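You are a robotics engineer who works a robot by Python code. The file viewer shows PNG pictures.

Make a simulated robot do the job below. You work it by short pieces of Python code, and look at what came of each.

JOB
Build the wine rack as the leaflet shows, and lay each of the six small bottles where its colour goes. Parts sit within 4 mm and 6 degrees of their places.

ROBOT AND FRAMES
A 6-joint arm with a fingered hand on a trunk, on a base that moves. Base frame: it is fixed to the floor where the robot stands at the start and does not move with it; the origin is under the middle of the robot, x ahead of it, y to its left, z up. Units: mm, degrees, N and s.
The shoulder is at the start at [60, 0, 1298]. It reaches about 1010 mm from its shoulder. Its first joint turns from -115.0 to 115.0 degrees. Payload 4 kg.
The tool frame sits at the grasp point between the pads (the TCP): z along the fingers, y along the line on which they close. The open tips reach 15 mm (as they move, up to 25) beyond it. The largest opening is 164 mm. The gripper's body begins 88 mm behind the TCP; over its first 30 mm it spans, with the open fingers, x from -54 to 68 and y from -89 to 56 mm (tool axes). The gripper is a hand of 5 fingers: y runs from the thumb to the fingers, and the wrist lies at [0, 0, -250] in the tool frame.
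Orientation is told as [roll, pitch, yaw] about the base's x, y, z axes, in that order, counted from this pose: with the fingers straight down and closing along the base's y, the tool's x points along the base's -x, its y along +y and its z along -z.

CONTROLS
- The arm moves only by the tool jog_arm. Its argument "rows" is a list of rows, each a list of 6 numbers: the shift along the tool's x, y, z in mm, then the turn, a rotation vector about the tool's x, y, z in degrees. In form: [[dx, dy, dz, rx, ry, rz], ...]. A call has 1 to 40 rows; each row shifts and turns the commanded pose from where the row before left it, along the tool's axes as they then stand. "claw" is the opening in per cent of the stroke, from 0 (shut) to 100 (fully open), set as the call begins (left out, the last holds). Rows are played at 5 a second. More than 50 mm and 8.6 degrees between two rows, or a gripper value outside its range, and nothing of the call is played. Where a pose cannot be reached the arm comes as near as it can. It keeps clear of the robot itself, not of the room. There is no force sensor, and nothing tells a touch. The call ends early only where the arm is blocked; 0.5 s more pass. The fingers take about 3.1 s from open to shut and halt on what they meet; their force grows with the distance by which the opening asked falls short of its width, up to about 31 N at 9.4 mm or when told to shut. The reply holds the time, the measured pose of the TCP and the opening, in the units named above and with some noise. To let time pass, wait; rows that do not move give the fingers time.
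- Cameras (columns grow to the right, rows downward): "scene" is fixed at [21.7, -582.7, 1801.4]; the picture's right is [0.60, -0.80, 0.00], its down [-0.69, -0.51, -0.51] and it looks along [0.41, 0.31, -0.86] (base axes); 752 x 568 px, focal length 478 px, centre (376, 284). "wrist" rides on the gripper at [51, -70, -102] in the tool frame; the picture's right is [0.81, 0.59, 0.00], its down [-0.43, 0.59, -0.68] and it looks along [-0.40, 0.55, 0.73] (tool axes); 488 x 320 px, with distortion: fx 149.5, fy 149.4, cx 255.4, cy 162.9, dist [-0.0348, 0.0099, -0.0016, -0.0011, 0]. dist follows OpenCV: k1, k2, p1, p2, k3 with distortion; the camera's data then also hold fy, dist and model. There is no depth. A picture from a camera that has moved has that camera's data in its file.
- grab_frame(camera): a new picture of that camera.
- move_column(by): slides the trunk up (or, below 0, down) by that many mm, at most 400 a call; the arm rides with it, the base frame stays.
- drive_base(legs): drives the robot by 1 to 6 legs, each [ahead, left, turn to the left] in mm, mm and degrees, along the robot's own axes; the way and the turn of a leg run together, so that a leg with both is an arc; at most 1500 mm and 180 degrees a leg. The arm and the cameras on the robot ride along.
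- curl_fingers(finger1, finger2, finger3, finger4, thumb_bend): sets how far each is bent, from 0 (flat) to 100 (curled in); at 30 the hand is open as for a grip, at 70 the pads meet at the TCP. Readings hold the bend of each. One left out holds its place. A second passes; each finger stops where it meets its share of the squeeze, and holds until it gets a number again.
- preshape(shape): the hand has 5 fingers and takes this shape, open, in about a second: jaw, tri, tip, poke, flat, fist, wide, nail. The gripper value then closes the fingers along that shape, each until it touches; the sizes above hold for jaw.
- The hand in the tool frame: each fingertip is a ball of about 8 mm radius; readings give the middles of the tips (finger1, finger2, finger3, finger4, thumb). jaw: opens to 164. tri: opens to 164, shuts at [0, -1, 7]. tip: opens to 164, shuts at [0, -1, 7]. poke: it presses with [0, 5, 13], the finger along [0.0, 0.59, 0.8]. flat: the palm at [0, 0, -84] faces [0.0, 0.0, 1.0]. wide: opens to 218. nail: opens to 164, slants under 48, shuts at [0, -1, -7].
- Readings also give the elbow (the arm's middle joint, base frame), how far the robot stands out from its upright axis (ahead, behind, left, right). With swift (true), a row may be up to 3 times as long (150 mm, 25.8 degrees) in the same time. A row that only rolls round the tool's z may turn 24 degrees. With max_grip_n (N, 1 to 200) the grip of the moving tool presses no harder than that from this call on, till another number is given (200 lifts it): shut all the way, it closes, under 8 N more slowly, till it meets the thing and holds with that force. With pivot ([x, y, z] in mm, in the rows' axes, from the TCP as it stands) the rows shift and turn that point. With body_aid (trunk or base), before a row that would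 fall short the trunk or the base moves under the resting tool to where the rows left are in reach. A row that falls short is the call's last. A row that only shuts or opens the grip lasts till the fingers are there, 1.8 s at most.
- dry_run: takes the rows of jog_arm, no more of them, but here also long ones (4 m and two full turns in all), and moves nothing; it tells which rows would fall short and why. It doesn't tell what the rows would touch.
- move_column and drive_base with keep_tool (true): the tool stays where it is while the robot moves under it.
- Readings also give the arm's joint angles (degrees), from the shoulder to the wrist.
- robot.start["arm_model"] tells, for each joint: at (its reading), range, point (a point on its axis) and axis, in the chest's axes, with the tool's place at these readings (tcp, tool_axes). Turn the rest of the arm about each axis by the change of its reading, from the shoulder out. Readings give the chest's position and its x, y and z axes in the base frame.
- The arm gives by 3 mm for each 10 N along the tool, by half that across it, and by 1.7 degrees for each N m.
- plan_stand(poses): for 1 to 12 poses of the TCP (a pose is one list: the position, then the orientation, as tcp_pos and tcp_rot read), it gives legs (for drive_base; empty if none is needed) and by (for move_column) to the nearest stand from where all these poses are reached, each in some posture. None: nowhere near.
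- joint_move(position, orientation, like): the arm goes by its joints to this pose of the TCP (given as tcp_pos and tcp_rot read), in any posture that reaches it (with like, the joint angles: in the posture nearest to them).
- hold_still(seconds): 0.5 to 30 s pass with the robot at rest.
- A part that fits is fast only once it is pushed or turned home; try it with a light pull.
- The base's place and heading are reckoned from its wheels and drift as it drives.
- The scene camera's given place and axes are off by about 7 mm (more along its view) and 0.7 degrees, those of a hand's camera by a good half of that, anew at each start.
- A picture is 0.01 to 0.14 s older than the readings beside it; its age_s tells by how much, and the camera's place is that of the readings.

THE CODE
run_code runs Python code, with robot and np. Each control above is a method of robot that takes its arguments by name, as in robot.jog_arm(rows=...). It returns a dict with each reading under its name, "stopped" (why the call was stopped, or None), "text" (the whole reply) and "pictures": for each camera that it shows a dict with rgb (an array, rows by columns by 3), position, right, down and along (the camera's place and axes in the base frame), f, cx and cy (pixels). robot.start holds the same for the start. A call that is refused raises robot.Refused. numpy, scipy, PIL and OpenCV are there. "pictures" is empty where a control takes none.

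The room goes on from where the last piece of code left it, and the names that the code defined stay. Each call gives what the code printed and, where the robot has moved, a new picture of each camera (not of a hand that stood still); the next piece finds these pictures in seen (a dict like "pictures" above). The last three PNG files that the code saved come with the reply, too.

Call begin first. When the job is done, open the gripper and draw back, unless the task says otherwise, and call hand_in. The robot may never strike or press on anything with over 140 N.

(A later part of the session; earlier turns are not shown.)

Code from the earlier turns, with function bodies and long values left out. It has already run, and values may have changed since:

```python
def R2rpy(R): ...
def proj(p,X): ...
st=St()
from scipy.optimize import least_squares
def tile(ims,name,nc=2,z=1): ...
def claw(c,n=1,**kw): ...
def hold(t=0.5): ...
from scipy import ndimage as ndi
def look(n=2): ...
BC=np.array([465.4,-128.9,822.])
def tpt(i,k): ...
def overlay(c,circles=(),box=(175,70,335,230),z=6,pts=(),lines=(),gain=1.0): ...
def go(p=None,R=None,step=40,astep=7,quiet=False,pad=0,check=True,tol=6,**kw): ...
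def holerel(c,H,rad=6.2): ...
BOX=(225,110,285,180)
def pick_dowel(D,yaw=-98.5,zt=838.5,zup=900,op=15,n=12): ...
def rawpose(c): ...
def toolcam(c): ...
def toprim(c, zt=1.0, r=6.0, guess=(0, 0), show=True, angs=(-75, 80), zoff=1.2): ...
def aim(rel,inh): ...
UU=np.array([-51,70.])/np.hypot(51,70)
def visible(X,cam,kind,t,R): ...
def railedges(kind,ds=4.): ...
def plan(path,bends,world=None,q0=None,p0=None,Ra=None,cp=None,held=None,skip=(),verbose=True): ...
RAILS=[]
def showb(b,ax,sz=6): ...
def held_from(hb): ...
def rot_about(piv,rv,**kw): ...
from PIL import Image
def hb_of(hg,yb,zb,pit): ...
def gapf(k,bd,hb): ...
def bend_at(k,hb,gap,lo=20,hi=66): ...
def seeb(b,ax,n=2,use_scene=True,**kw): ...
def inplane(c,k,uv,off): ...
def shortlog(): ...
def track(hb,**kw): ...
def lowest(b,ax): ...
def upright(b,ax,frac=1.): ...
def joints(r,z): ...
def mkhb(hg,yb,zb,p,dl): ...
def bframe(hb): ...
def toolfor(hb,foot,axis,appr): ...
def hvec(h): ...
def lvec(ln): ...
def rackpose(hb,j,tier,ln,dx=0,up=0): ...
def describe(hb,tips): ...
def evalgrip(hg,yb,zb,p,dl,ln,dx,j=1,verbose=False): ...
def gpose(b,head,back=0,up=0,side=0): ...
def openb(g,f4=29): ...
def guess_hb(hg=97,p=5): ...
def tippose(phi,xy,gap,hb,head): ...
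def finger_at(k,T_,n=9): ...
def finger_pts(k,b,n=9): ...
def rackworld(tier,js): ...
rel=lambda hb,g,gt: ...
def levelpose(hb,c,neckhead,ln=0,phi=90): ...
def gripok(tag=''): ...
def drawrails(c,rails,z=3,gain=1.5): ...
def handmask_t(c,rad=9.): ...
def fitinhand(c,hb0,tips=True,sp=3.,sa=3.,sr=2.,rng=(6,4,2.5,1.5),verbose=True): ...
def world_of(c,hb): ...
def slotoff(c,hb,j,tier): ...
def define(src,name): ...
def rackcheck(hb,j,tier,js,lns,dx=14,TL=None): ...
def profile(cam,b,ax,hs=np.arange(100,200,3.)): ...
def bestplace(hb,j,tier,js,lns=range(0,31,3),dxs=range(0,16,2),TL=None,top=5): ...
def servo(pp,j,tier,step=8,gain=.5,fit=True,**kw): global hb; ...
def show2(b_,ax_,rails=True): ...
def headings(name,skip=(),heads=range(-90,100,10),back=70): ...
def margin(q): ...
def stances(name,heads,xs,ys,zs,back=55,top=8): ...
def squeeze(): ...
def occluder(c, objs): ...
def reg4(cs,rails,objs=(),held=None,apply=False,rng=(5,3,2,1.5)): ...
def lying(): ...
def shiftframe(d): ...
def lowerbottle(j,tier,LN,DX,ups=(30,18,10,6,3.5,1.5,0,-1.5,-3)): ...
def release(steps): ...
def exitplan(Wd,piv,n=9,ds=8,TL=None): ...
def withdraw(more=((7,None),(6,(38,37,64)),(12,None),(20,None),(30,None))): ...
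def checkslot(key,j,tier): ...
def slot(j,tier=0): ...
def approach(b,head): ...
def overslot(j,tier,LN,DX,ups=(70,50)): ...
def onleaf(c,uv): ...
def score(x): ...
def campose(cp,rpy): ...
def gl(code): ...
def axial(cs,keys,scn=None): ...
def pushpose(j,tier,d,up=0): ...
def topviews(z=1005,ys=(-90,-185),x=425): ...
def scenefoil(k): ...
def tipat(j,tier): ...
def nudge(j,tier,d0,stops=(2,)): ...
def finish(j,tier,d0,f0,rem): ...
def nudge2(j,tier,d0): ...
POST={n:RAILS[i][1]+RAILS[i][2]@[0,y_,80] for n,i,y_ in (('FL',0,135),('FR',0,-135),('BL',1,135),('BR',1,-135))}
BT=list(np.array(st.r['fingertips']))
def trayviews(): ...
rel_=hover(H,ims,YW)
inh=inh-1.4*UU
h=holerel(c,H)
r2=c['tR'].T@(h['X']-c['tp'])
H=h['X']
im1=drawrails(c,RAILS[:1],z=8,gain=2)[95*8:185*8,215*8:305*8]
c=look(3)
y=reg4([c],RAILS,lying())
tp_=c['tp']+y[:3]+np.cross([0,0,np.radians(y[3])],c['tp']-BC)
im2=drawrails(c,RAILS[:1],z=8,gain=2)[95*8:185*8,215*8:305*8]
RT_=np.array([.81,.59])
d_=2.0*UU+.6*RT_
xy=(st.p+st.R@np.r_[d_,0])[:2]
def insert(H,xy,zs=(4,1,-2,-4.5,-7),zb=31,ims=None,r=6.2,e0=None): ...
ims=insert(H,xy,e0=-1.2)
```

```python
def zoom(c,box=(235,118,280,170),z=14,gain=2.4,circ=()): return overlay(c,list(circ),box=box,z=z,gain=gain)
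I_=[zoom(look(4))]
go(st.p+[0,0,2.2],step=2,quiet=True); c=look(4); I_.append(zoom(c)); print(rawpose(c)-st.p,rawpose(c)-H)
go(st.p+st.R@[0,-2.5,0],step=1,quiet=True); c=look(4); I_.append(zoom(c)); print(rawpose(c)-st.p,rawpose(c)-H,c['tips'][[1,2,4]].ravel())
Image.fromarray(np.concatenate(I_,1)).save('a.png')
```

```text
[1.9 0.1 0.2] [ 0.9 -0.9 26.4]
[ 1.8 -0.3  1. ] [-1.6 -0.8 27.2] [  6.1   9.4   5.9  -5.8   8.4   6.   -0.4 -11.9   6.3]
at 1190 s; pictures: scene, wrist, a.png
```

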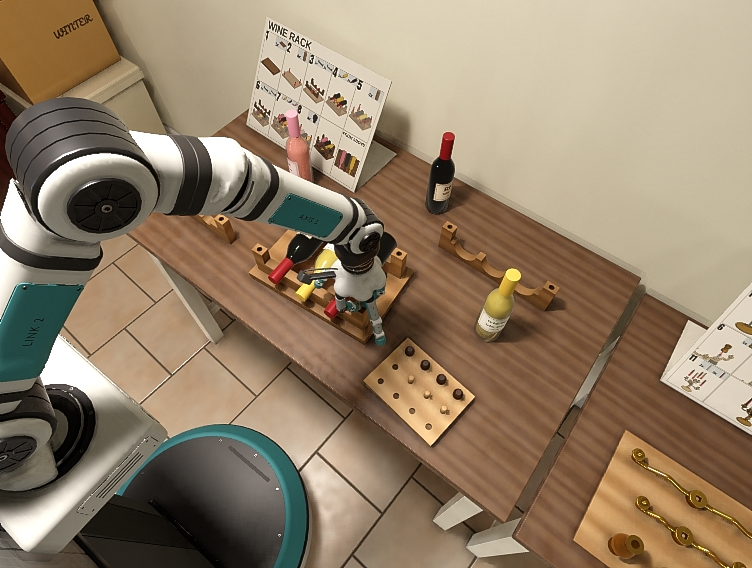

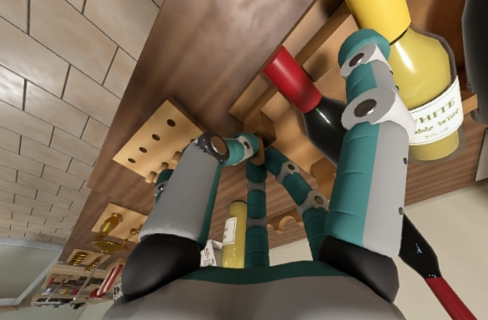

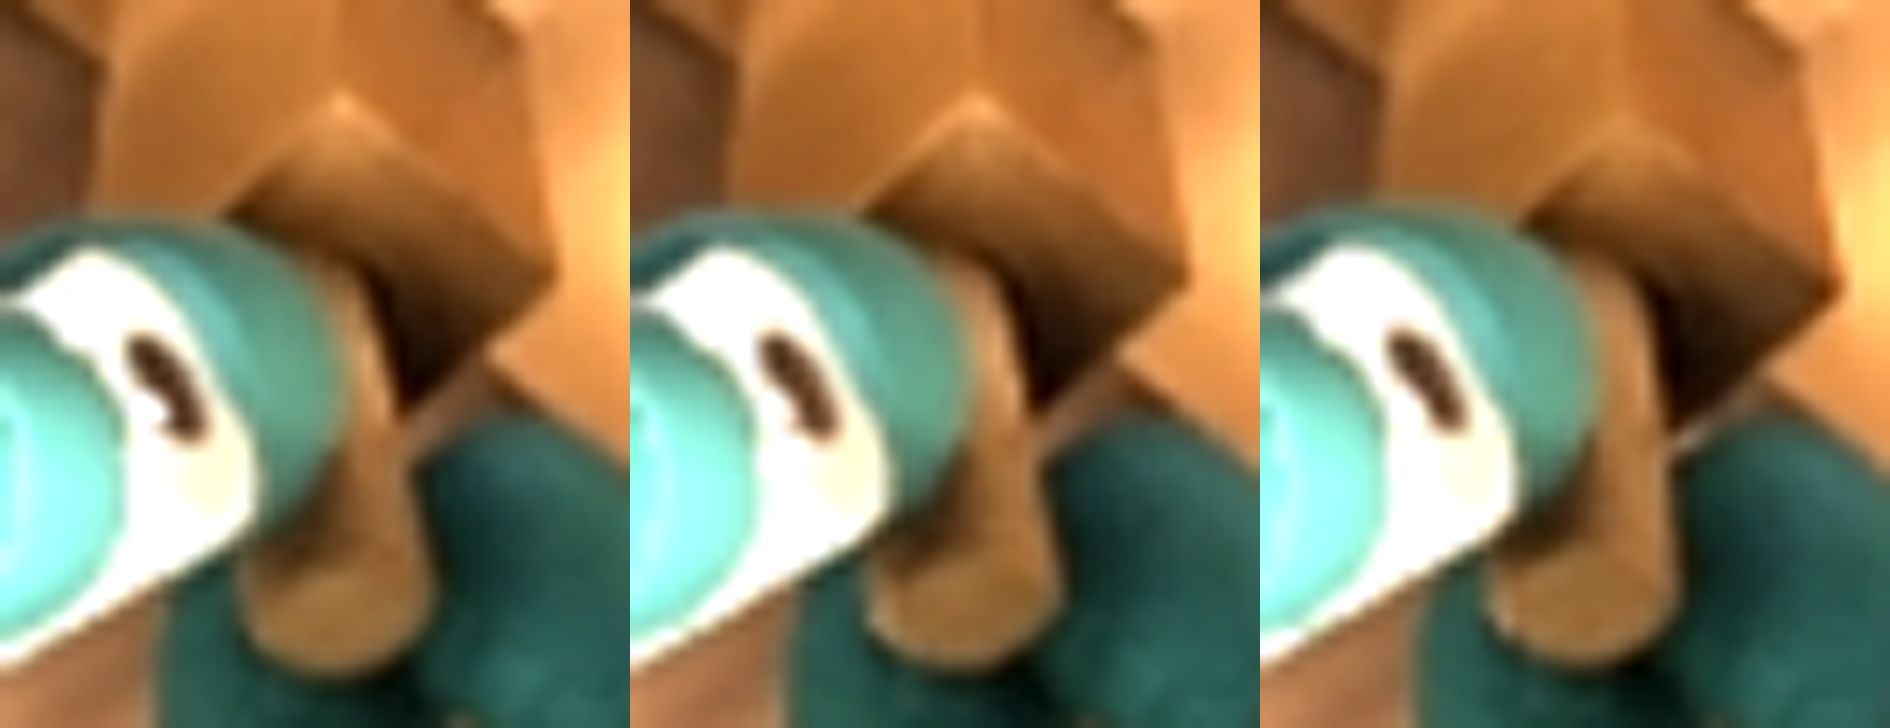

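```python
I_=[]
for d_ in ([0,-1.5,0],[0,0,2],[0,0,2]):
    go(st.p+st.R@d_,step=1,quiet=True); c=look(4); I_.append(zoom(c)); print(rawpose(c)-st.p,rawpose(c)-H,c['tips'][[1,2,4]].ravel())
    if (rawpose(c)-st.p)[2]>2.2: break
Image.fromarray(np.concatenate(I_,1)).save('a.png')
```

```text
[ 2.  -0.6  0.2] [-3.  -1.  26.4] [  6.1   9.4   5.9  -5.8   8.4   6.   -0.4 -11.9   6.3]
[ 1.8 -0.4  1.3] [-3.1 -0.8 25.5] [  6.1   9.4   5.9  -5.8   8.4   6.   -0.4 -11.9   6.3]
[ 2.9 -0.6  2.4] [-2.1 -1.  24.6] [  7.2   9.1   6.   -5.8   8.4   6.   -0.3 -12.7   5.1]
at 1194 s; pictures: scene, wrist, a.png
```

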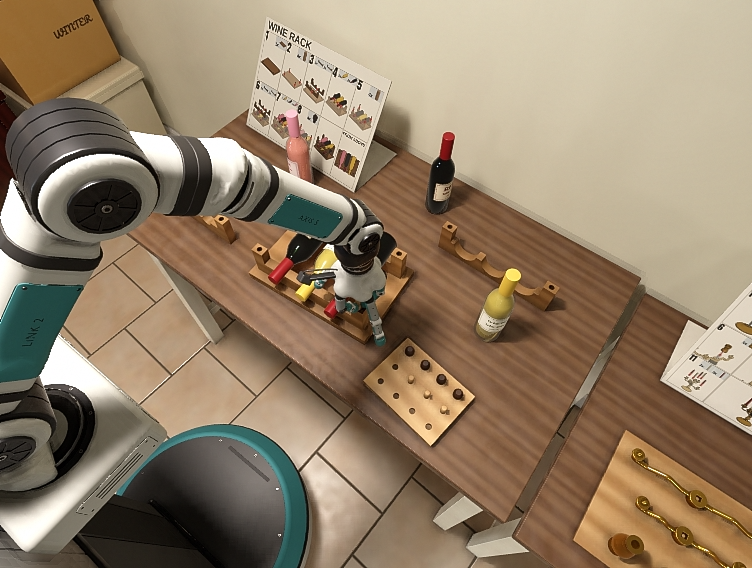

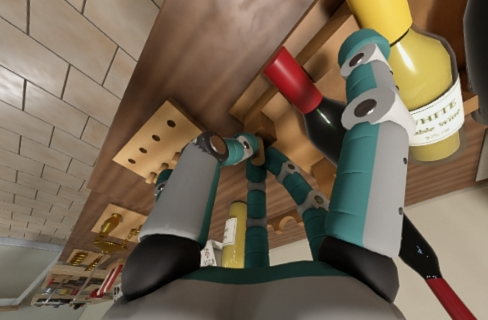

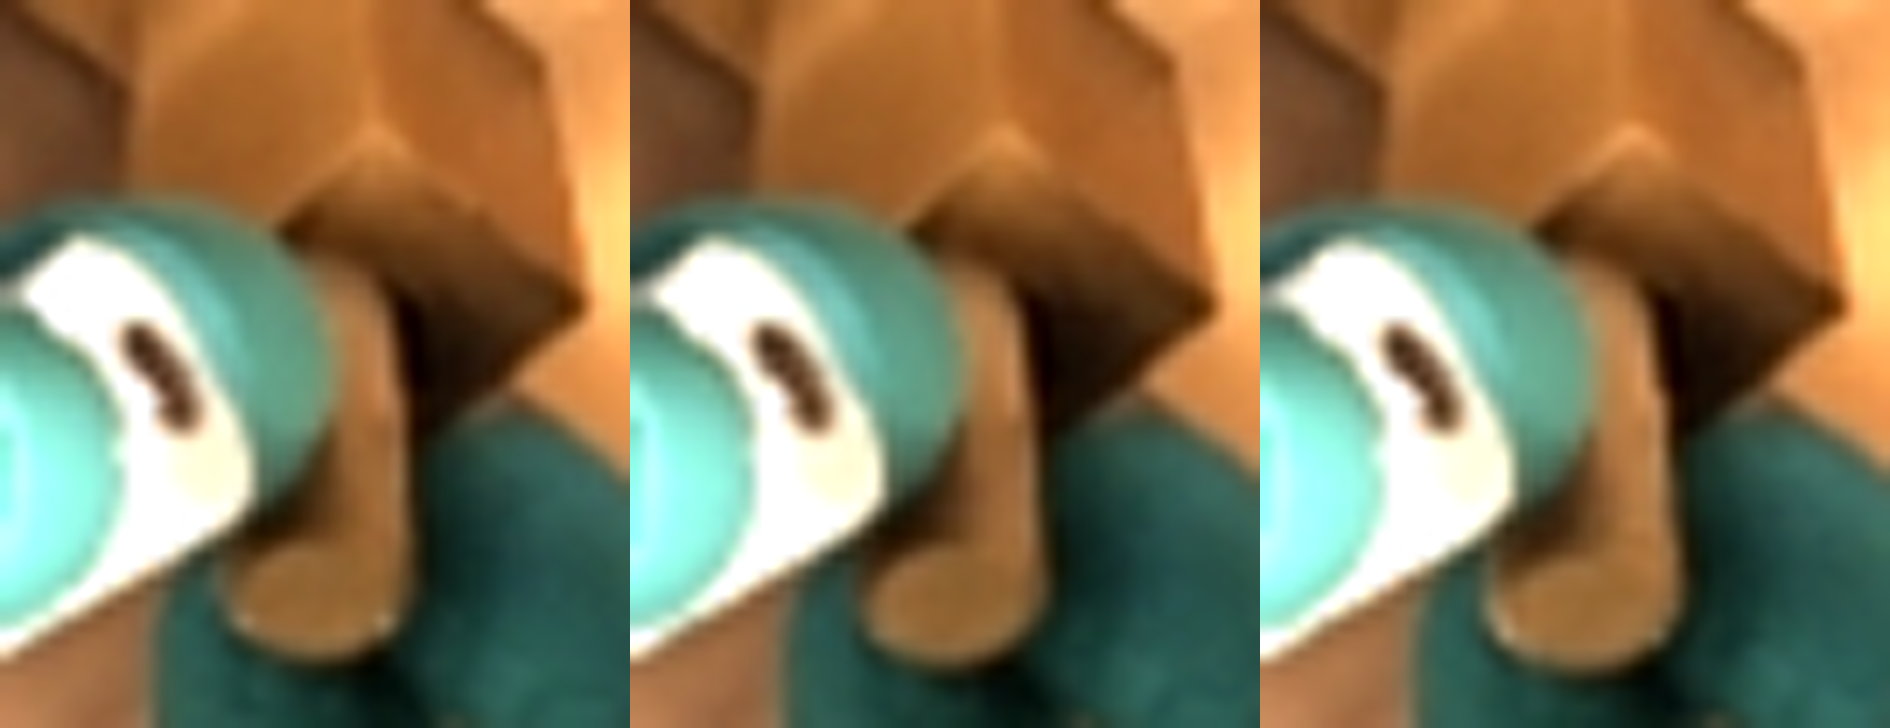

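```python
cS=look(4); PS=[cS]
for dz in (5,2,3,4,8):
    go(st.p+[0,0,dz],step=2,quiet=True); c=look(4); PS.append(c); print(rawpose(c)-st.p,rawpose(c)-H)
Image.fromarray(np.concatenate([np.concatenate([zoom(c_,box=(238,116,278,168),z=13,gain=2.2) for c_ in PS[i:i+3]],1) for i in (0,3)],0)).save('a.png')
```

```text
[ 2.8 -0.2 -0.4] [-2.2 -0.5 26.8]
[ 1.1 -0.8 -2.5] [-3.8 -1.2 26.7]
[ 1.8 -0.5 -1.1] [-3.2 -0.9 31.1]
[ 0.7 -1.3 -1.2] [-4.3 -1.7 35. ]
[ 1.2 -0.9 -1.8] [-3.8 -1.3 42.4]
at 1203 s; pictures: scene, wrist, a.png
```

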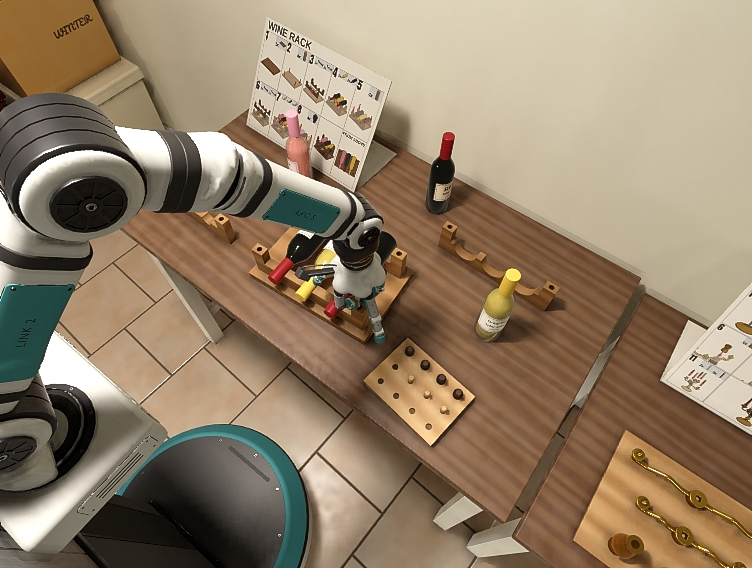

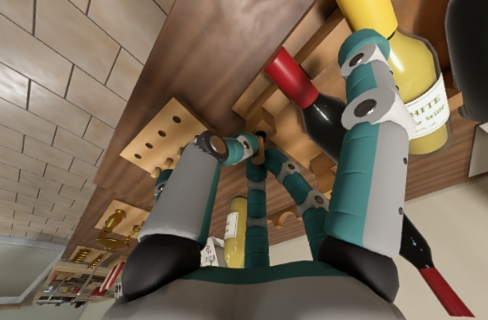

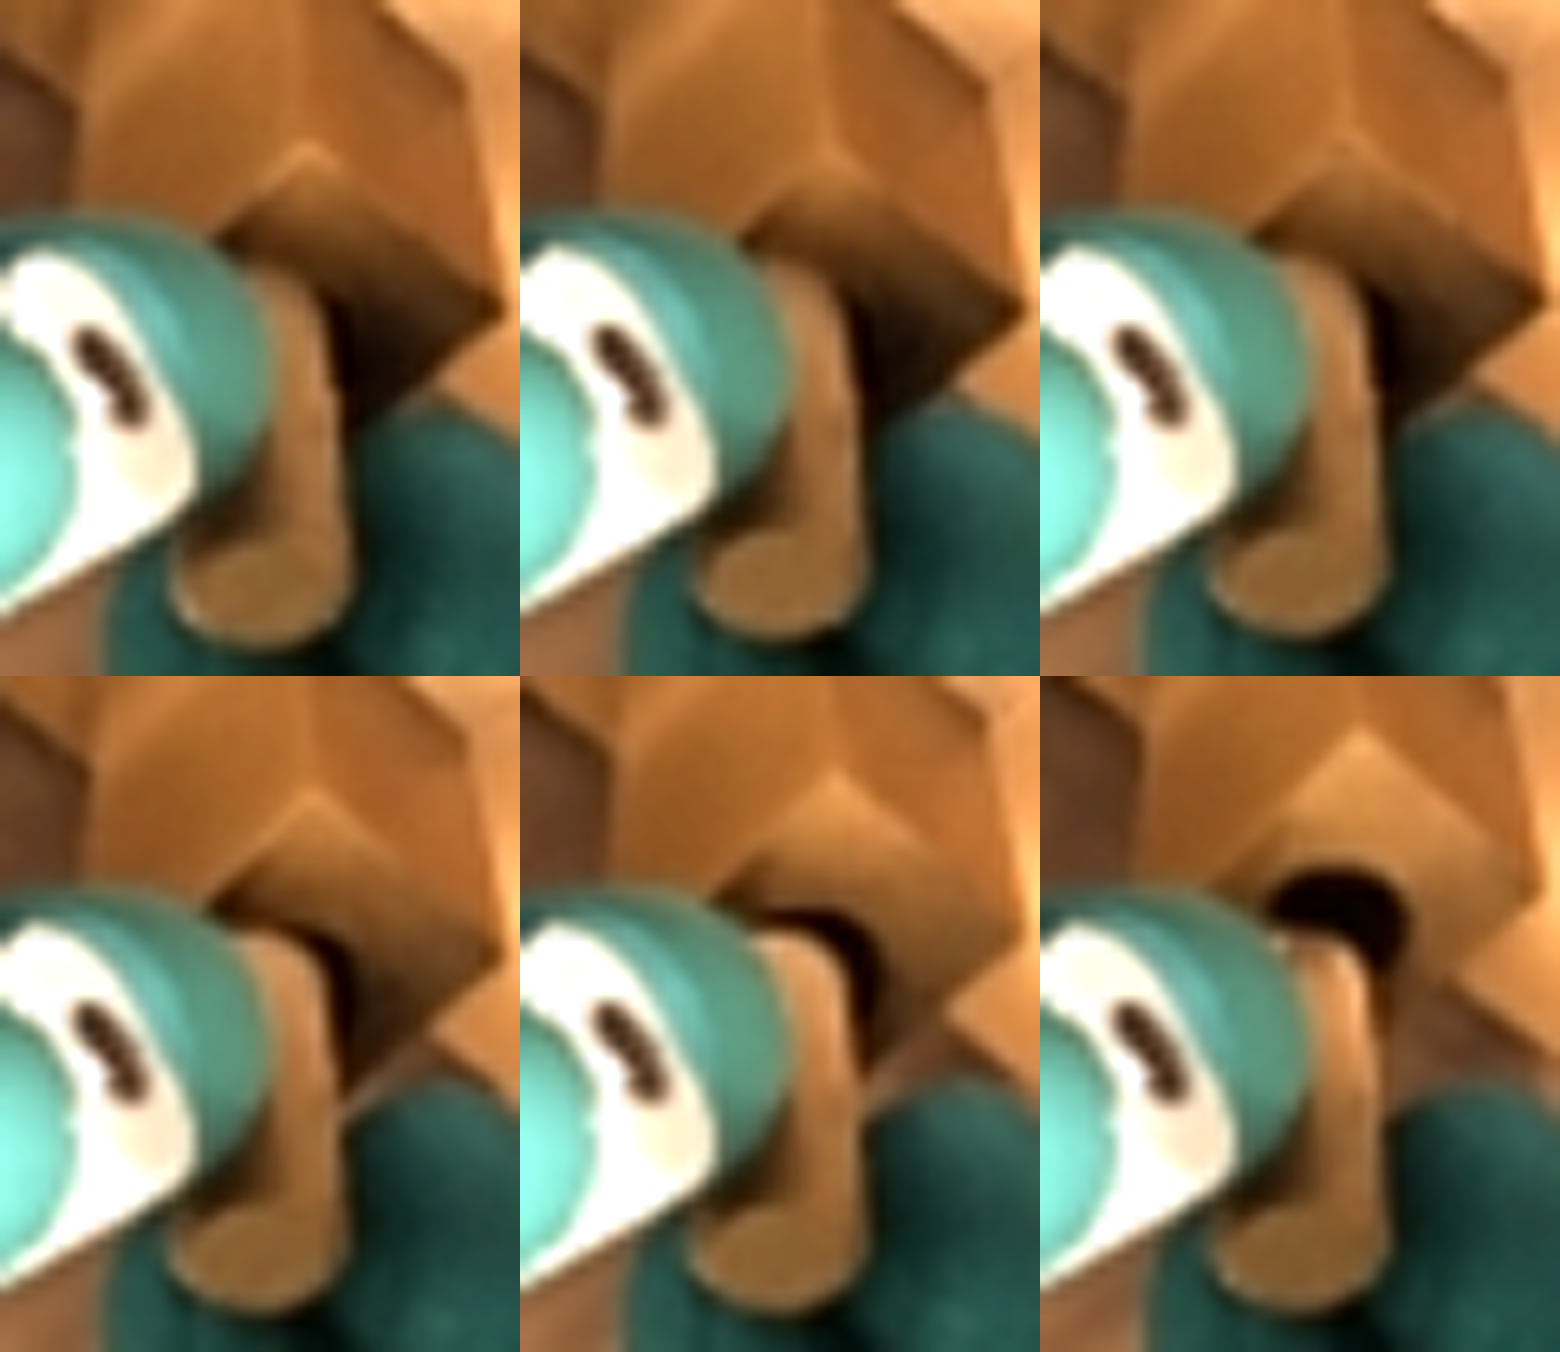

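```python
PIDX={'FL':(0,135),'FR':(0,-135),'BL':(1,135),'BR':(1,-135)}
def postrel(c,name,rails=None,sz=1.5,verbose=True,y0=None):
    # hole's centre in the tool frame, from the edges of this post
    i,yp=PIDX[name]; kd,t,R=(rails or RAILS)[i]; y=np.zeros(3) if y0 is None else np.array(y0,float); tc=c
    hm=np.zeros(c['rgb'].shape[:2],bool); hm[132:185,238:266]=True; hm|=handmask_t(c,8.5)&(np.arange(320)[:,None]>133); oc=occluder(c,lying())
    img=np.log(c['rgb'].astype(np.float32)+12); X0,T0_=railedges(kd,1.); k=np.abs(X0[:,1]-yp)<45; X0,T0_=X0[k],T0_[k]
    for rg in (3,2,1.5,1.2):
        v=visible(X0,c,kd,t+y,R); X,Tn=X0[v],T0_[v]; W=X@R.T+t+y; k=oc(c,W); X,Tn,W=X[k],Tn[k],W[k]
        uv=proj(c,W); tg=proj(c,W+Tn@R.T*.5)-uv; ln=np.linalg.norm(tg,axis=1)*2; tg/=np.linalg.norm(tg,axis=1)[:,None]+1e-9; n=np.c_[-tg[:,1],tg[:,0]]
        k=(uv[:,0]>6)&(uv[:,0]<481)&(uv[:,1]>6)&(uv[:,1]<313); X,uv,n,tg,ln=X[k],uv[k],n[k],tg[k],ln[k]
        ss=np.arange(-rg-.5,rg+.51,.25); P=uv[:,None]+n[:,None]*ss[None,:,None]
        pr=sum(np.stack([ndi.map_coordinates(img[...,ch],[(P+tg[:,None]*o)[...,1],(P+tg[:,None]*o)[...,0]],order=1) for ch in range(3)],-1) for o in(-.6,0,.6))/3
        g=np.linalg.norm(pr[:,4:]-pr[:,:-4],axis=2); s2=ss[2:-2]; j=g.argmax(1); gm=g.max(1); wv=np.clip(g-.7*gm[:,None],0,None)*(np.abs(s2[None]-s2[j][:,None])<1.1); e=(wv*s2).sum(1)/(wv.sum(1)+1e-9)
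        ii=np.round(P).astype(int); good=(gm>.1)&(j>0)&(j<g.shape[1]-1)&~hm[ii[...,1],ii[...,0]].any(1)
        Xg,q,ng=X[good],(uv+n*e[:,None])[good],n[good]; w=(np.clip(gm/.3,0,1)*np.sqrt(np.clip(ln/1.5,0,1)))[good]*np.where(Xg[:,2]>79,1,.5)
        def f(y): r_=((proj(c,Xg@R.T+t+y)-q)*ng).sum(1)*w/.4; return np.r_[np.sign(r_)*np.sqrt(np.log1p(r_**2)),y/[3,3,sz]]
        so=least_squares(f,y); y=so.x
    Hn=t+y+R@[0,yp,80]; rel_=c['tR'].T@(Hn-c['tp'])
    if verbose: print('n',len(q),int((Xg[:,2]>79).sum()),'shift',y,'hole in tool',np.round(rel_,2).tolist(),'UU %.2f right %.2f'%(rel_[:2]@UU,rel_[:2]@RT_),'px',np.round(proj(c,Hn)[0],2).tolist(),'rms %.2f'%np.sqrt(np.mean(so.fun**2)))
    return rel_,Hn,y
for c_ in PS: r_,Hn,y=postrel(c_,'FR')
def prof(c,p0,p1,ch=0,n=41):
    P=np.linspace(p0,p1,n); return P,ndi.map_coordinates(c['rgb'][...,ch].astype(float),[P[:,1],P[:,0]],order=3)
def edge(c,p0,p1):
    P,v=prof(c,p0,p1); g=np.abs(np.gradient(v)); w=np.clip(g-.5*g.max(),0,None); return (P*w[:,None]).sum(0)/w.sum()
for c_ in PS[3:]: print([np.round(edge(c_,a,b_),2).tolist() for a,b_ in (((258.5,138),(258.5,132.5)),((259.5,138),(259.5,132.5)),((260.5,138),(260.5,133)),((260.5,140),(265,140)),((260.5,143),(265,143)),((261,146),(265.5,146)),((261,160),(267,160)))])
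tcS=toolcam(PS[3])
for zc in (26,27,28,29): 
    th_=np.linspace(0,2*np.pi,200); uv=proj(tcS,np.c_[6*np.cos(th_),6*np.sin(th_),np.full(200,zc-1.2)]); uv2=proj(tcS,np.c_[4.8*np.cos(th_),4.8*np.sin(th_),np.full(200,zc)]); print(zc,'centred dowel: apex v %.2f / %.2f right u %.2f'%(uv[:,1].min(),uv2[:,1].min(),uv[:,0].max()),proj(tcS,[0,0,zc]))
```

```text
n 257 37 shift [ 1.   0.1 -1.6] hole in tool [1.26, 3.01, 27.36] UU 1.69 right 2.79 px [258.66, 142.42] rms 0.25
n 259 36 shift [ 1.7 -0.1 -0.5] hole in tool [1.0, 3.8, 28.29] UU 2.48 right 3.05 px [258.88, 142.53] rms 0.22
n 260 37 shift [-0.2  0.1 -1. ] hole in tool [1.46, 3.59, 29.14] UU 2.04 right 3.30 px [259.11, 141.71] rms 0.26
n 272 39 shift [ 1.1  0.1 -0.8] hole in tool [1.64, 4.02, 33.18] UU 2.28 right 3.70 px [259.42, 139.71] rms 0.24
n 275 43 shift [ 0.1 -0.4 -0.6] hole in tool [1.72, 4.29, 36.47] UU 2.45 right 3.93 px [259.56, 138.12] rms 0.21
n 296 51 shift [ 1.   0.2 -0.6] hole in tool [2.17, 4.81, 43.54] UU 2.61 right 4.60 px [260.02, 134.71] rms 0.19
[[258.5, 135.54], [259.5, 135.93], [260.5, 136.47], [262.54, 140.0], [262.76, 143.0], [263.41, 146.0], [264.22, 160.0]]
[[258.5, 135.07], [259.5, 135.12], [260.5, 135.46], [262.6, 140.0], [262.77, 143.0], [263.26, 146.0], [264.26, 160.0]]
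[[258.5, 135.29], [259.5, 135.47], [260.5, 136.07], [262.6, 140.0], [262.86, 143.0], [263.5, 146.0], [264.42, 160.0]]
26 centred dowel: apex v 137.42 / 137.78 right u 261.93 [[256.  141.8]]
27 centred dowel: apex v 136.86 / 137.23 right u 261.89 [[256.  141.2]]
28 centred dowel: apex v 136.31 / 136.67 right u 261.86 [[255.9 140.7]]
29 centred dowel: apex v 135.76 / 136.13 right u 261.83 [[255.9 140.1]]
at 1203 s; pictures: none, as the robot has not moved
```

```python
def dowelend(c,zc):
    # in-hand place of the dowel's lower end from its near apex and right edge (seen against the dark hole)
    tc=toolcam(c); th_=np.linspace(0,2*np.pi,200); ring=lambda xy:proj(tc,np.c_[xy[0]+6*np.cos(th_),xy[1]+6*np.sin(th_),np.full(200,zc-1.2)])
    u_=np.mean([edge(c,(260,v),(265.5,v))[0] for v in (139.5,140.5,141.5)])-.15; ua=u_-3.6; v_=edge(c,(ua,139),(ua,132))[1]+.15
    def f(xy): q=ring(xy); k=q[:,1]<q[:,1].mean(); o=np.argsort(q[k,0]); return [q[:,0].max()-u_,np.interp(ua,q[k,0][o],q[k,1][o])-v_]
    xy=least_squares(f,[0,0]).x; print('dowel end',np.round(xy,2).tolist(),'UU %.2f right %.2f'%(xy@UU,xy@RT_),'edges %.2f %.2f'%(u_,v_)); return xy
for c_ in PS[3:]: want=dowelend(c_,29)
want=-.5*UU+.6*RT_
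def centre(name,want,zrel,n=4,tol=.3):
    for i in range(n):
        c=look(3); st.c=c; r_,Hn,y=postrel(c,name); e=np.r_[r_[:2]-want,r_[2]-zrel]
        if np.linalg.norm(e[:2])<tol and abs(e[2])<1.2: break
        if abs(e[2])<1.2: e[2]=0
        go(st.p+st.R@(e*[1,1,.85]),step=2,quiet=True)
    return r_
centre('FR',want,35,n=2); r_=centre('FR',want,31.5)
def sink(name,want,zs,r_):
    I_=[]
    for dz in zs:
        e=np.clip(r_[:2]-want,-.6,.6)*.6; go(st.p+st.R@np.r_[e,dz],step=1.5,quiet=True); c=look(3); st.c=c; r2,Hn,y=postrel(c,name); I_.append(zoom(c,box=(238,116,278,168),z=10,gain=2.2)); st.lag+=dz-(r_[2]-r2[2]); r_=r2; print('   lag %.1f'%st.lag)
        if st.lag>2.0: print('resists'); break
    Image.fromarray(np.concatenate(I_,1)).save('a.png'); return r_
st.lag=0; r_=sink('FR',want,(2,2,2,2),r_)
```

```text
dowel end [0.71, 0.01] UU -0.41 right 0.59 edges 262.42 135.78
dowel end [1.13, -0.51] UU -1.08 right 0.61 edges 262.47 135.20
dowel end [0.95, -0.24] UU -0.75 right 0.63 edges 262.47 135.49
n 293 51 shift [ 1.   0.2 -0.5] hole in tool [2.18, 4.8, 43.52] UU 2.60 right 4.60 px [260.03, 134.71] rms 0.20
n 287 49 shift [ 0.8  0.5 -0.7] hole in tool [0.22, -1.36, 36.95] UU -1.22 right -0.63 px [255.34, 134.92] rms 0.25
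n 281 44 shift [ 0.5  0.1 -1.2] hole in tool [0.41, 0.95, 35.72] UU 0.52 right 0.89 px [256.76, 136.97] rms 0.25
n 290 44 shift [ 0.6 -0.  -1.2] hole in tool [1.26, 0.48, 32.98] UU -0.35 right 1.30 px [257.18, 137.7] rms 0.25
n 286 42 shift [ 0.8  0.5 -1.4] hole in tool [1.06, -0.58, 31.88] UU -1.09 right 0.52 px [256.44, 137.68] rms 0.27
n 288 43 shift [ 0.9 -0.7 -0.7] hole in tool [0.48, 0.04, 31.25] UU -0.25 right 0.41 px [256.34, 138.7] rms 0.27
n 278 41 shift [ 0.4 -0.  -1. ] hole in tool [0.57, 0.25, 29.28] UU -0.13 right 0.61 px [256.54, 139.87] rms 0.29
   lag 0.0
n 275 38 shift [-0.3 -0.7 -1.2] hole in tool [0.93, -0.56, 27.83] UU -1.00 right 0.43 px [256.37, 139.96] rms 0.26
   lag 0.6
n 279 40 shift [ 1.3 -0.8 -1.2] hole in tool [0.99, -0.6, 25.29] UU -1.07 right 0.45 px [256.41, 141.33] rms 0.29
   lag 0.0
n 262 32 shift [ 1.5 -0.5 -0.8] hole in tool [0.26, 0.13, 23.5] UU -0.05 right 0.29 px [256.25, 143.2] rms 0.27
   lag 0.2
at 1218 s; pictures: scene, wrist, a.png
```

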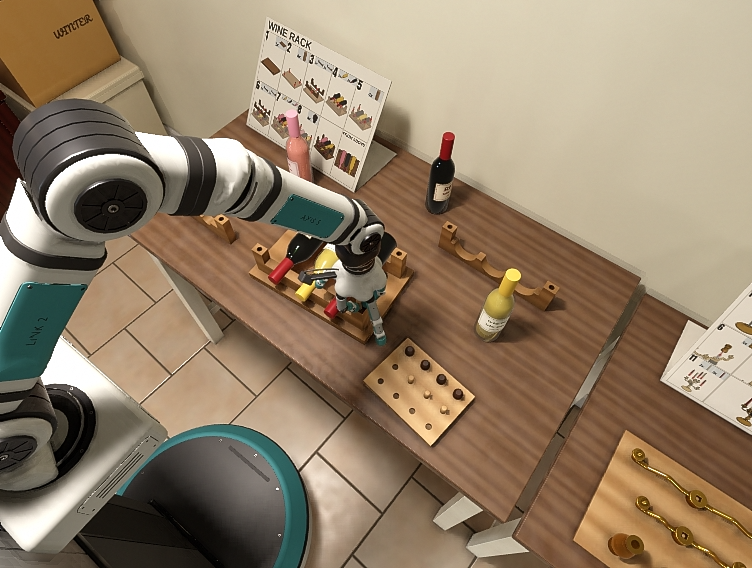

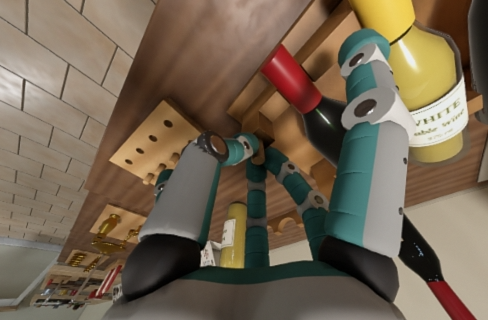

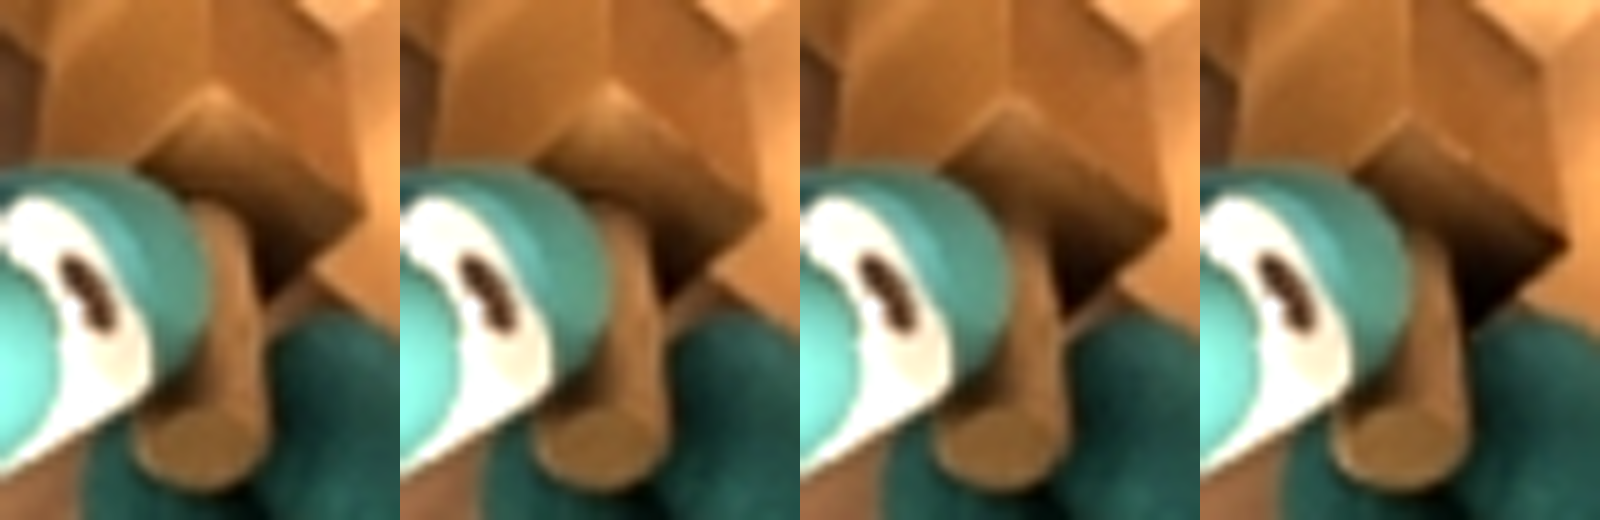

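```python
def finish2(name,want,r_,press=True):
    st.lag=0; n=max(1,int(round((r_[2]-16.5)/3.5))); r_=sink(name,want,[(r_[2]-16.5)/n]*n,r_)
    if st.lag>2: return False
    Hc=st.p+st.R@r_   # the hole in command coordinates
    claw(15,2,max_grip_n=31); hold(.6); I_=[zoom(look(2),box=(230,110,285,170),z=8,gain=2.2)]
    go(st.p+[0,0,30],step=8,quiet=True); claw(0,1); hold(.8)
    go(Hc+[0,0,34],step=5,quiet=True); c=look(2); e0=(rawpose(c)-st.p)[2]
    go(Hc+[0,0,24],step=2,quiet=True,tol=14); c=look(2); e1=(rawpose(c)-st.p)[2]; print('press: held up by %.1f; tcp over the post %.1f'%(e1-e0,24+e1-e0))
    go(Hc+[0,0,45],step=6,quiet=True); claw(15,1); go(Hc+[0,0,75],step=12,quiet=True); c=look(3); H=POST[name]
    I_.append(overlay(c,[(H+[0,0,15],4.8),(H,6.2,(255,0,0))],box=(228,90,283,150),z=8,gain=1.6)); Image.fromarray(np.concatenate(I_,1)).save('b.png'); return True
print(finish2('FR',want,r_))
```

```text
n 249 25 shift [-0.1  0.6 -1.3] hole in tool [0.77, 0.09, 19.16] UU -0.38 right 0.67 px [256.67, 145.5] rms 0.25
   lag -0.8
n 231 17 shift [ 1.8 -0.6 -0.9] hole in tool [0.41, 0.15, 16.63] UU -0.12 right 0.42 px [256.42, 147.28] rms 0.23
   lag 0.1
press: held up by 6.0; tcp over the post 30.0
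True
at 1235 s; pictures: scene, wrist, a.png, b.png
```

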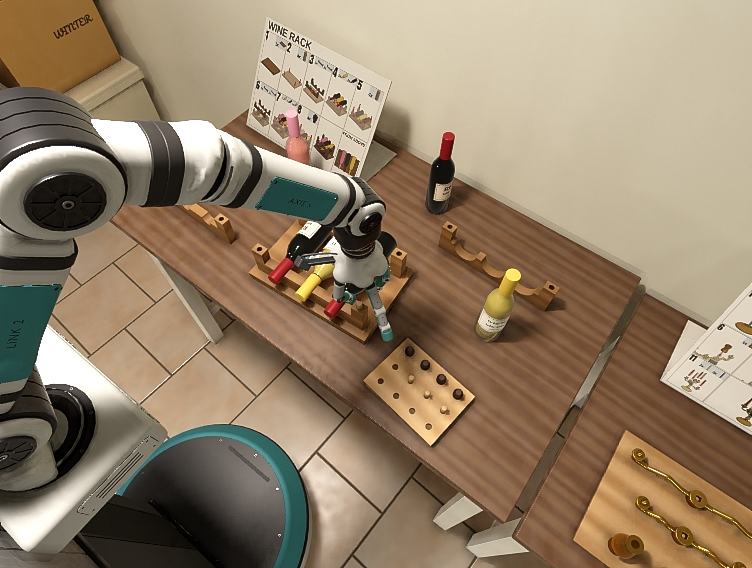

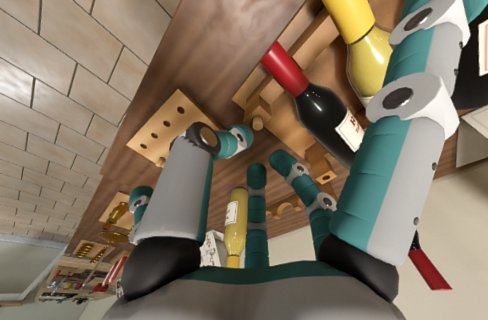

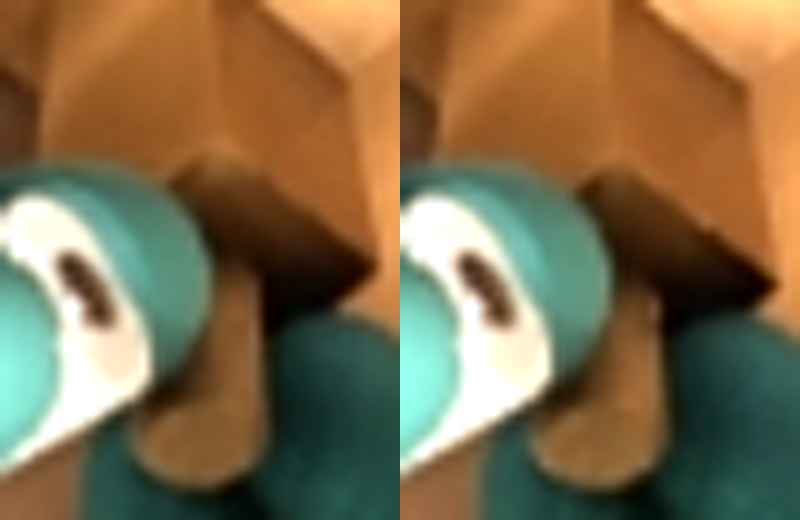

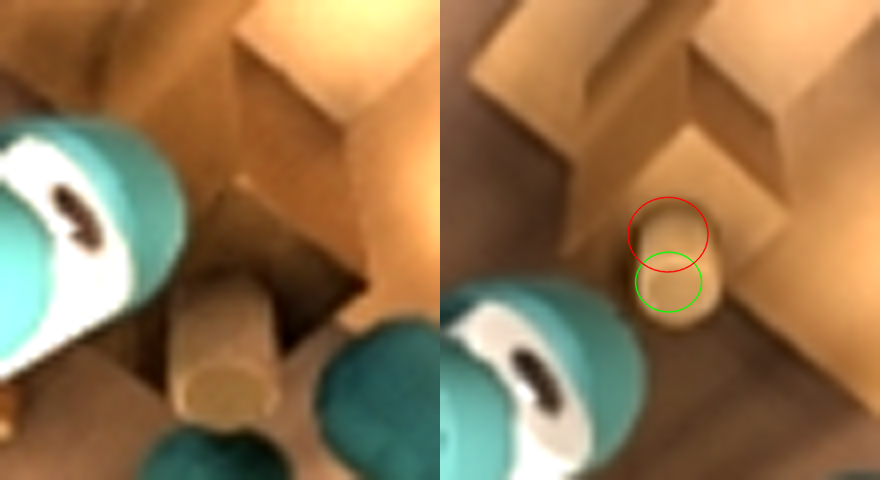

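```python
def to_post(k,name,yaw=-98.5):
    D=tpt(1,k); go([st.p[0],st.p[1],985],quiet=True); ok,_=plan([([D[0],D[1],985],[0,0,-98.5]),([D[0],D[1],838.5],[0,0,-98.5])],BT,skip=('pegs1',),verbose=False); assert ok
    go([D[0],D[1],985],[0,0,-98.5],quiet=True); ims=pick_dowel(D); H=POST[name]
    assert 6<st.r['grip_width']<12
    go([st.p[0],st.p[1],985],quiet=True); ok,_=plan([([H[0],H[1],985],[0,0,yaw]),(H+[0,0,20],[0,0,yaw])],BT,verbose=False); assert ok
    go([H[0],H[1],985],[0,0,yaw],quiet=True); go(H+[0,0,48],step=10,quiet=True)
    centre(name,3.5*RT_+1.2*UU,37,n=3,tol=.8); c=look(4); w_=dowelend(c,29.7); ims.append(overlay(c,[],box=BOX,z=8,gain=2.2)); tile(ims,'b.png'); return w_
def enter(name,want):
    centre(name,want,35,n=2,tol=.5); r_=centre(name,want,32.3,n=5); st.lag=0; return sink(name,want,(2,2,2,2),r_)
want=to_post(1,'BR'); assert np.linalg.norm(want)<2.5
r_=enter('BR',want)
```

```text
at [ 359.2 -434.1  837.5]
width 5.1
Traceback (most recent call last):
  File "code180", line 11, in <module>
    want=to_post(1,'BR'); assert np.linalg.norm(want)<2.5
  File "code180", line 5, in to_post
    assert 6<st.r['grip_width']<12
           ^^^^^^^^^^^^^^^^^^^^^^^
AssertionError
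at 1246 s; pictures: scene, wrist
```

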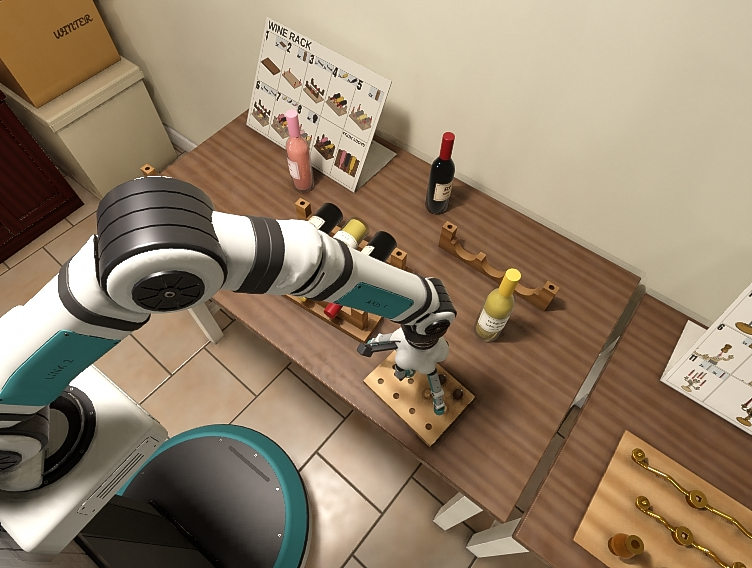

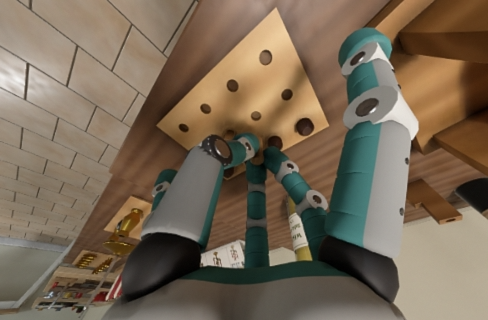

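```python
c=look(4); print(c['tips'][[1,2,4]],st.r['grip_width']); print(toprim(c))
Image.fromarray(np.concatenate([zoom(c,box=(235,116,280,172),z=12,gain=2.0),zoom(PS[5],box=(235,116,280,172),z=12,gain=2.0)],1)).save('a.png')
```

```text
[[  6.7   8.5   8.5]
 [ -7.3   9.6   5.8]
 [ -0.1 -11.1   7.2]] 5.1
top in hand [-1.47, 3.14] n 24 rms 0.09
[-1.5  3.1]
at 1247 s; pictures: scene, wrist, a.png
```

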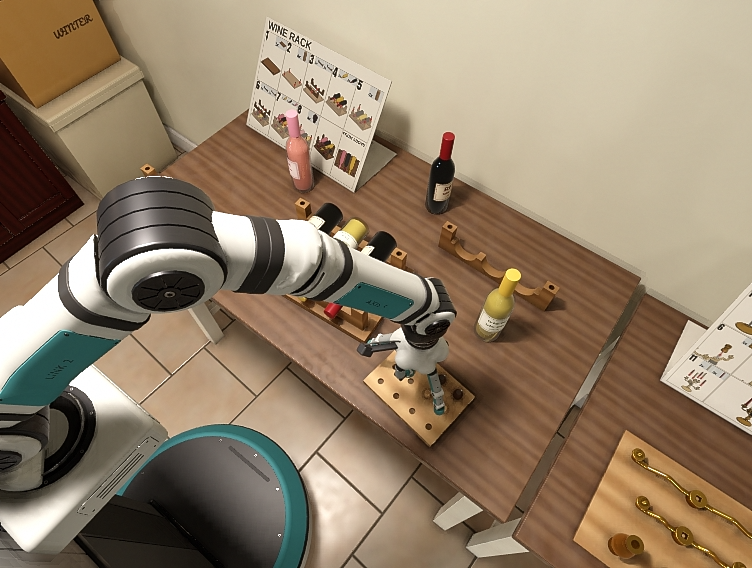

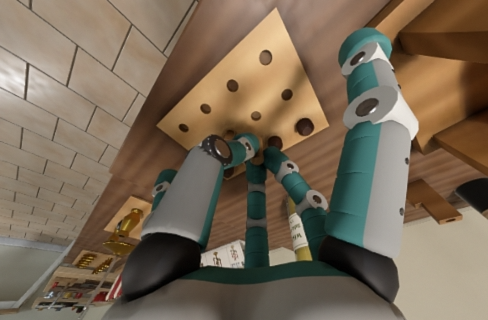

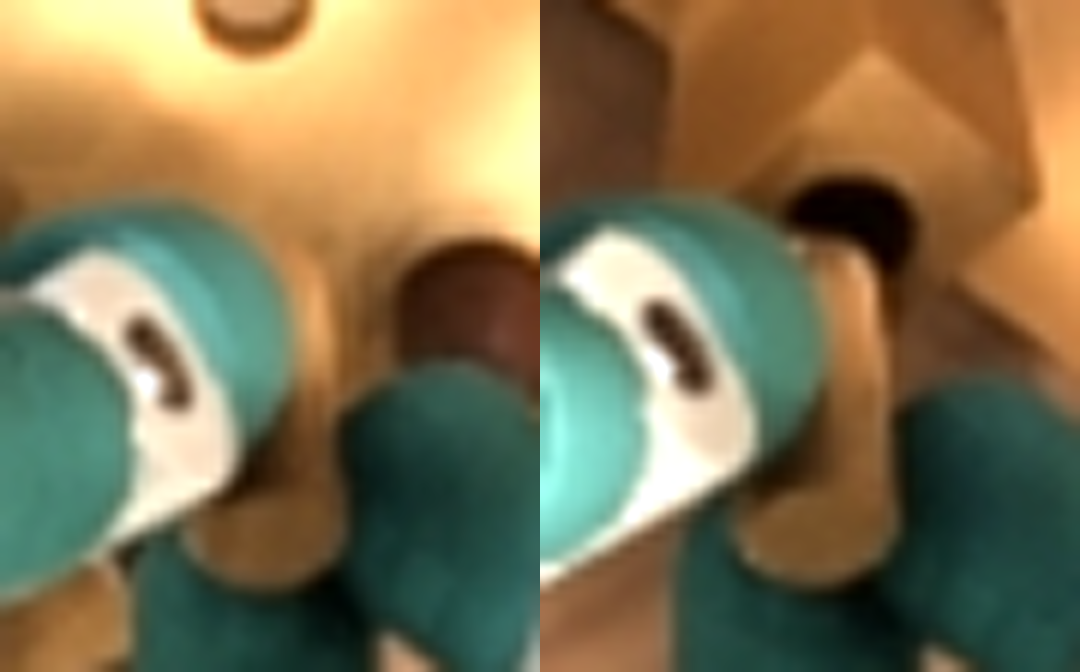

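```python
def carry(name,yaw=-98.5,ims=None):
    H=POST[name]; ims=ims or []
    go([st.p[0],st.p[1],985],quiet=True); ok,_=plan([([H[0],H[1],985],[0,0,yaw]),(H+[0,0,20],[0,0,yaw])],BT,verbose=False); assert ok
    go([H[0],H[1],985],[0,0,yaw],quiet=True); go(H+[0,0,48],step=10,quiet=True)
    centre(name,3.5*RT_+1.2*UU,37,n=3,tol=.8); c=look(4); w_=dowelend(c,29.3); ims.append(overlay(c,[],box=BOX,z=8,gain=2.2)); tile(ims,'b.png'); return w_
def to_post(k,name,yaw=-98.5):
    D=tpt(1,k); go([st.p[0],st.p[1],985],quiet=True); ok,_=plan([([D[0],D[1],985],[0,0,-98.5]),([D[0],D[1],838.5],[0,0,-98.5])],BT,skip=('pegs1',),verbose=False); assert ok
    go([D[0],D[1],985],[0,0,-98.5],quiet=True); ims=pick_dowel(D); t_=toprim(look(2)); assert t_ is not None and np.linalg.norm(t_-[-1,2.5])<2.5
    return carry(name,yaw,ims)
want=carry('BR'); assert np.linalg.norm(want)<2.5
r_=enter('BR',want)
```

```text
n 261 81 shift [ 2.9  3.2 -0.1] hole in tool [2.45, 2.26, 47.82] UU 0.39 right 3.32 px [258.84, 130.94] rms 0.26
n 241 53 shift [3.2 2.4 0. ] hole in tool [2.43, 2.33, 37.9] UU 0.45 right 3.35 px [259.03, 135.8] rms 0.22
dowel end [-0.31, -0.4] UU -0.14 right -0.49 edges 261.34 135.85
n 243 53 shift [ 3.2  2.4 -0.1] hole in tool [2.43, 2.33, 37.97] UU 0.45 right 3.34 px [259.03, 135.76] rms 0.21
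n 230 48 shift [ 2.3  3.3 -0.2] hole in tool [-0.23, 0.14, 36.12] UU 0.24 right -0.10 px [255.83, 136.53] rms 0.22
n 233 47 shift [ 2.5  2.1 -0.1] hole in tool [-0.6, -0.93, 36.14] UU -0.40 right -1.03 px [254.96, 136.0] rms 0.24
n 231 46 shift [3.1 2.4 0. ] hole in tool [-0.41, -0.02, 33.38] UU 0.22 right -0.34 px [255.61, 137.94] rms 0.23
n 234 47 shift [ 3.1  2.3 -0.2] hole in tool [-0.08, -0.35, 33.57] UU -0.24 right -0.27 px [255.68, 137.47] rms 0.25
n 230 46 shift [ 3.4  2.5 -0.7] hole in tool [0.16, -0.72, 31.72] UU -0.67 right -0.30 px [255.66, 138.1] rms 0.25
n 216 43 shift [ 3.5  2.3 -0.1] hole in tool [-0.28, -0.19, 32.09] UU 0.01 right -0.34 px [255.61, 138.46] rms 0.23
n 218 38 shift [2.3 3.4 0.1] hole in tool [0.06, -0.35, 29.44] UU -0.31 right -0.16 px [255.79, 139.63] rms 0.26
   lag -0.6
n 199 26 shift [ 1.7  1.9 -0.3] hole in tool [-1.17, -0.43, 27.39] UU 0.34 right -1.20 px [254.77, 141.29] rms 0.20
   lag -0.7
n 201 25 shift [ 2.4  3.2 -0.5] hole in tool [-1.11, -0.3, 25.26] UU 0.42 right -1.08 px [254.89, 142.57] rms 0.23
   lag -0.8
n 195 30 shift [ 3.3  3.3 -0. ] hole in tool [0.11, -0.17, 23.45] UU -0.20 right -0.01 px [255.95, 143.1] rms 0.27
   lag -0.6
at 1269 s; pictures: scene, wrist, b.png, a.png
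```

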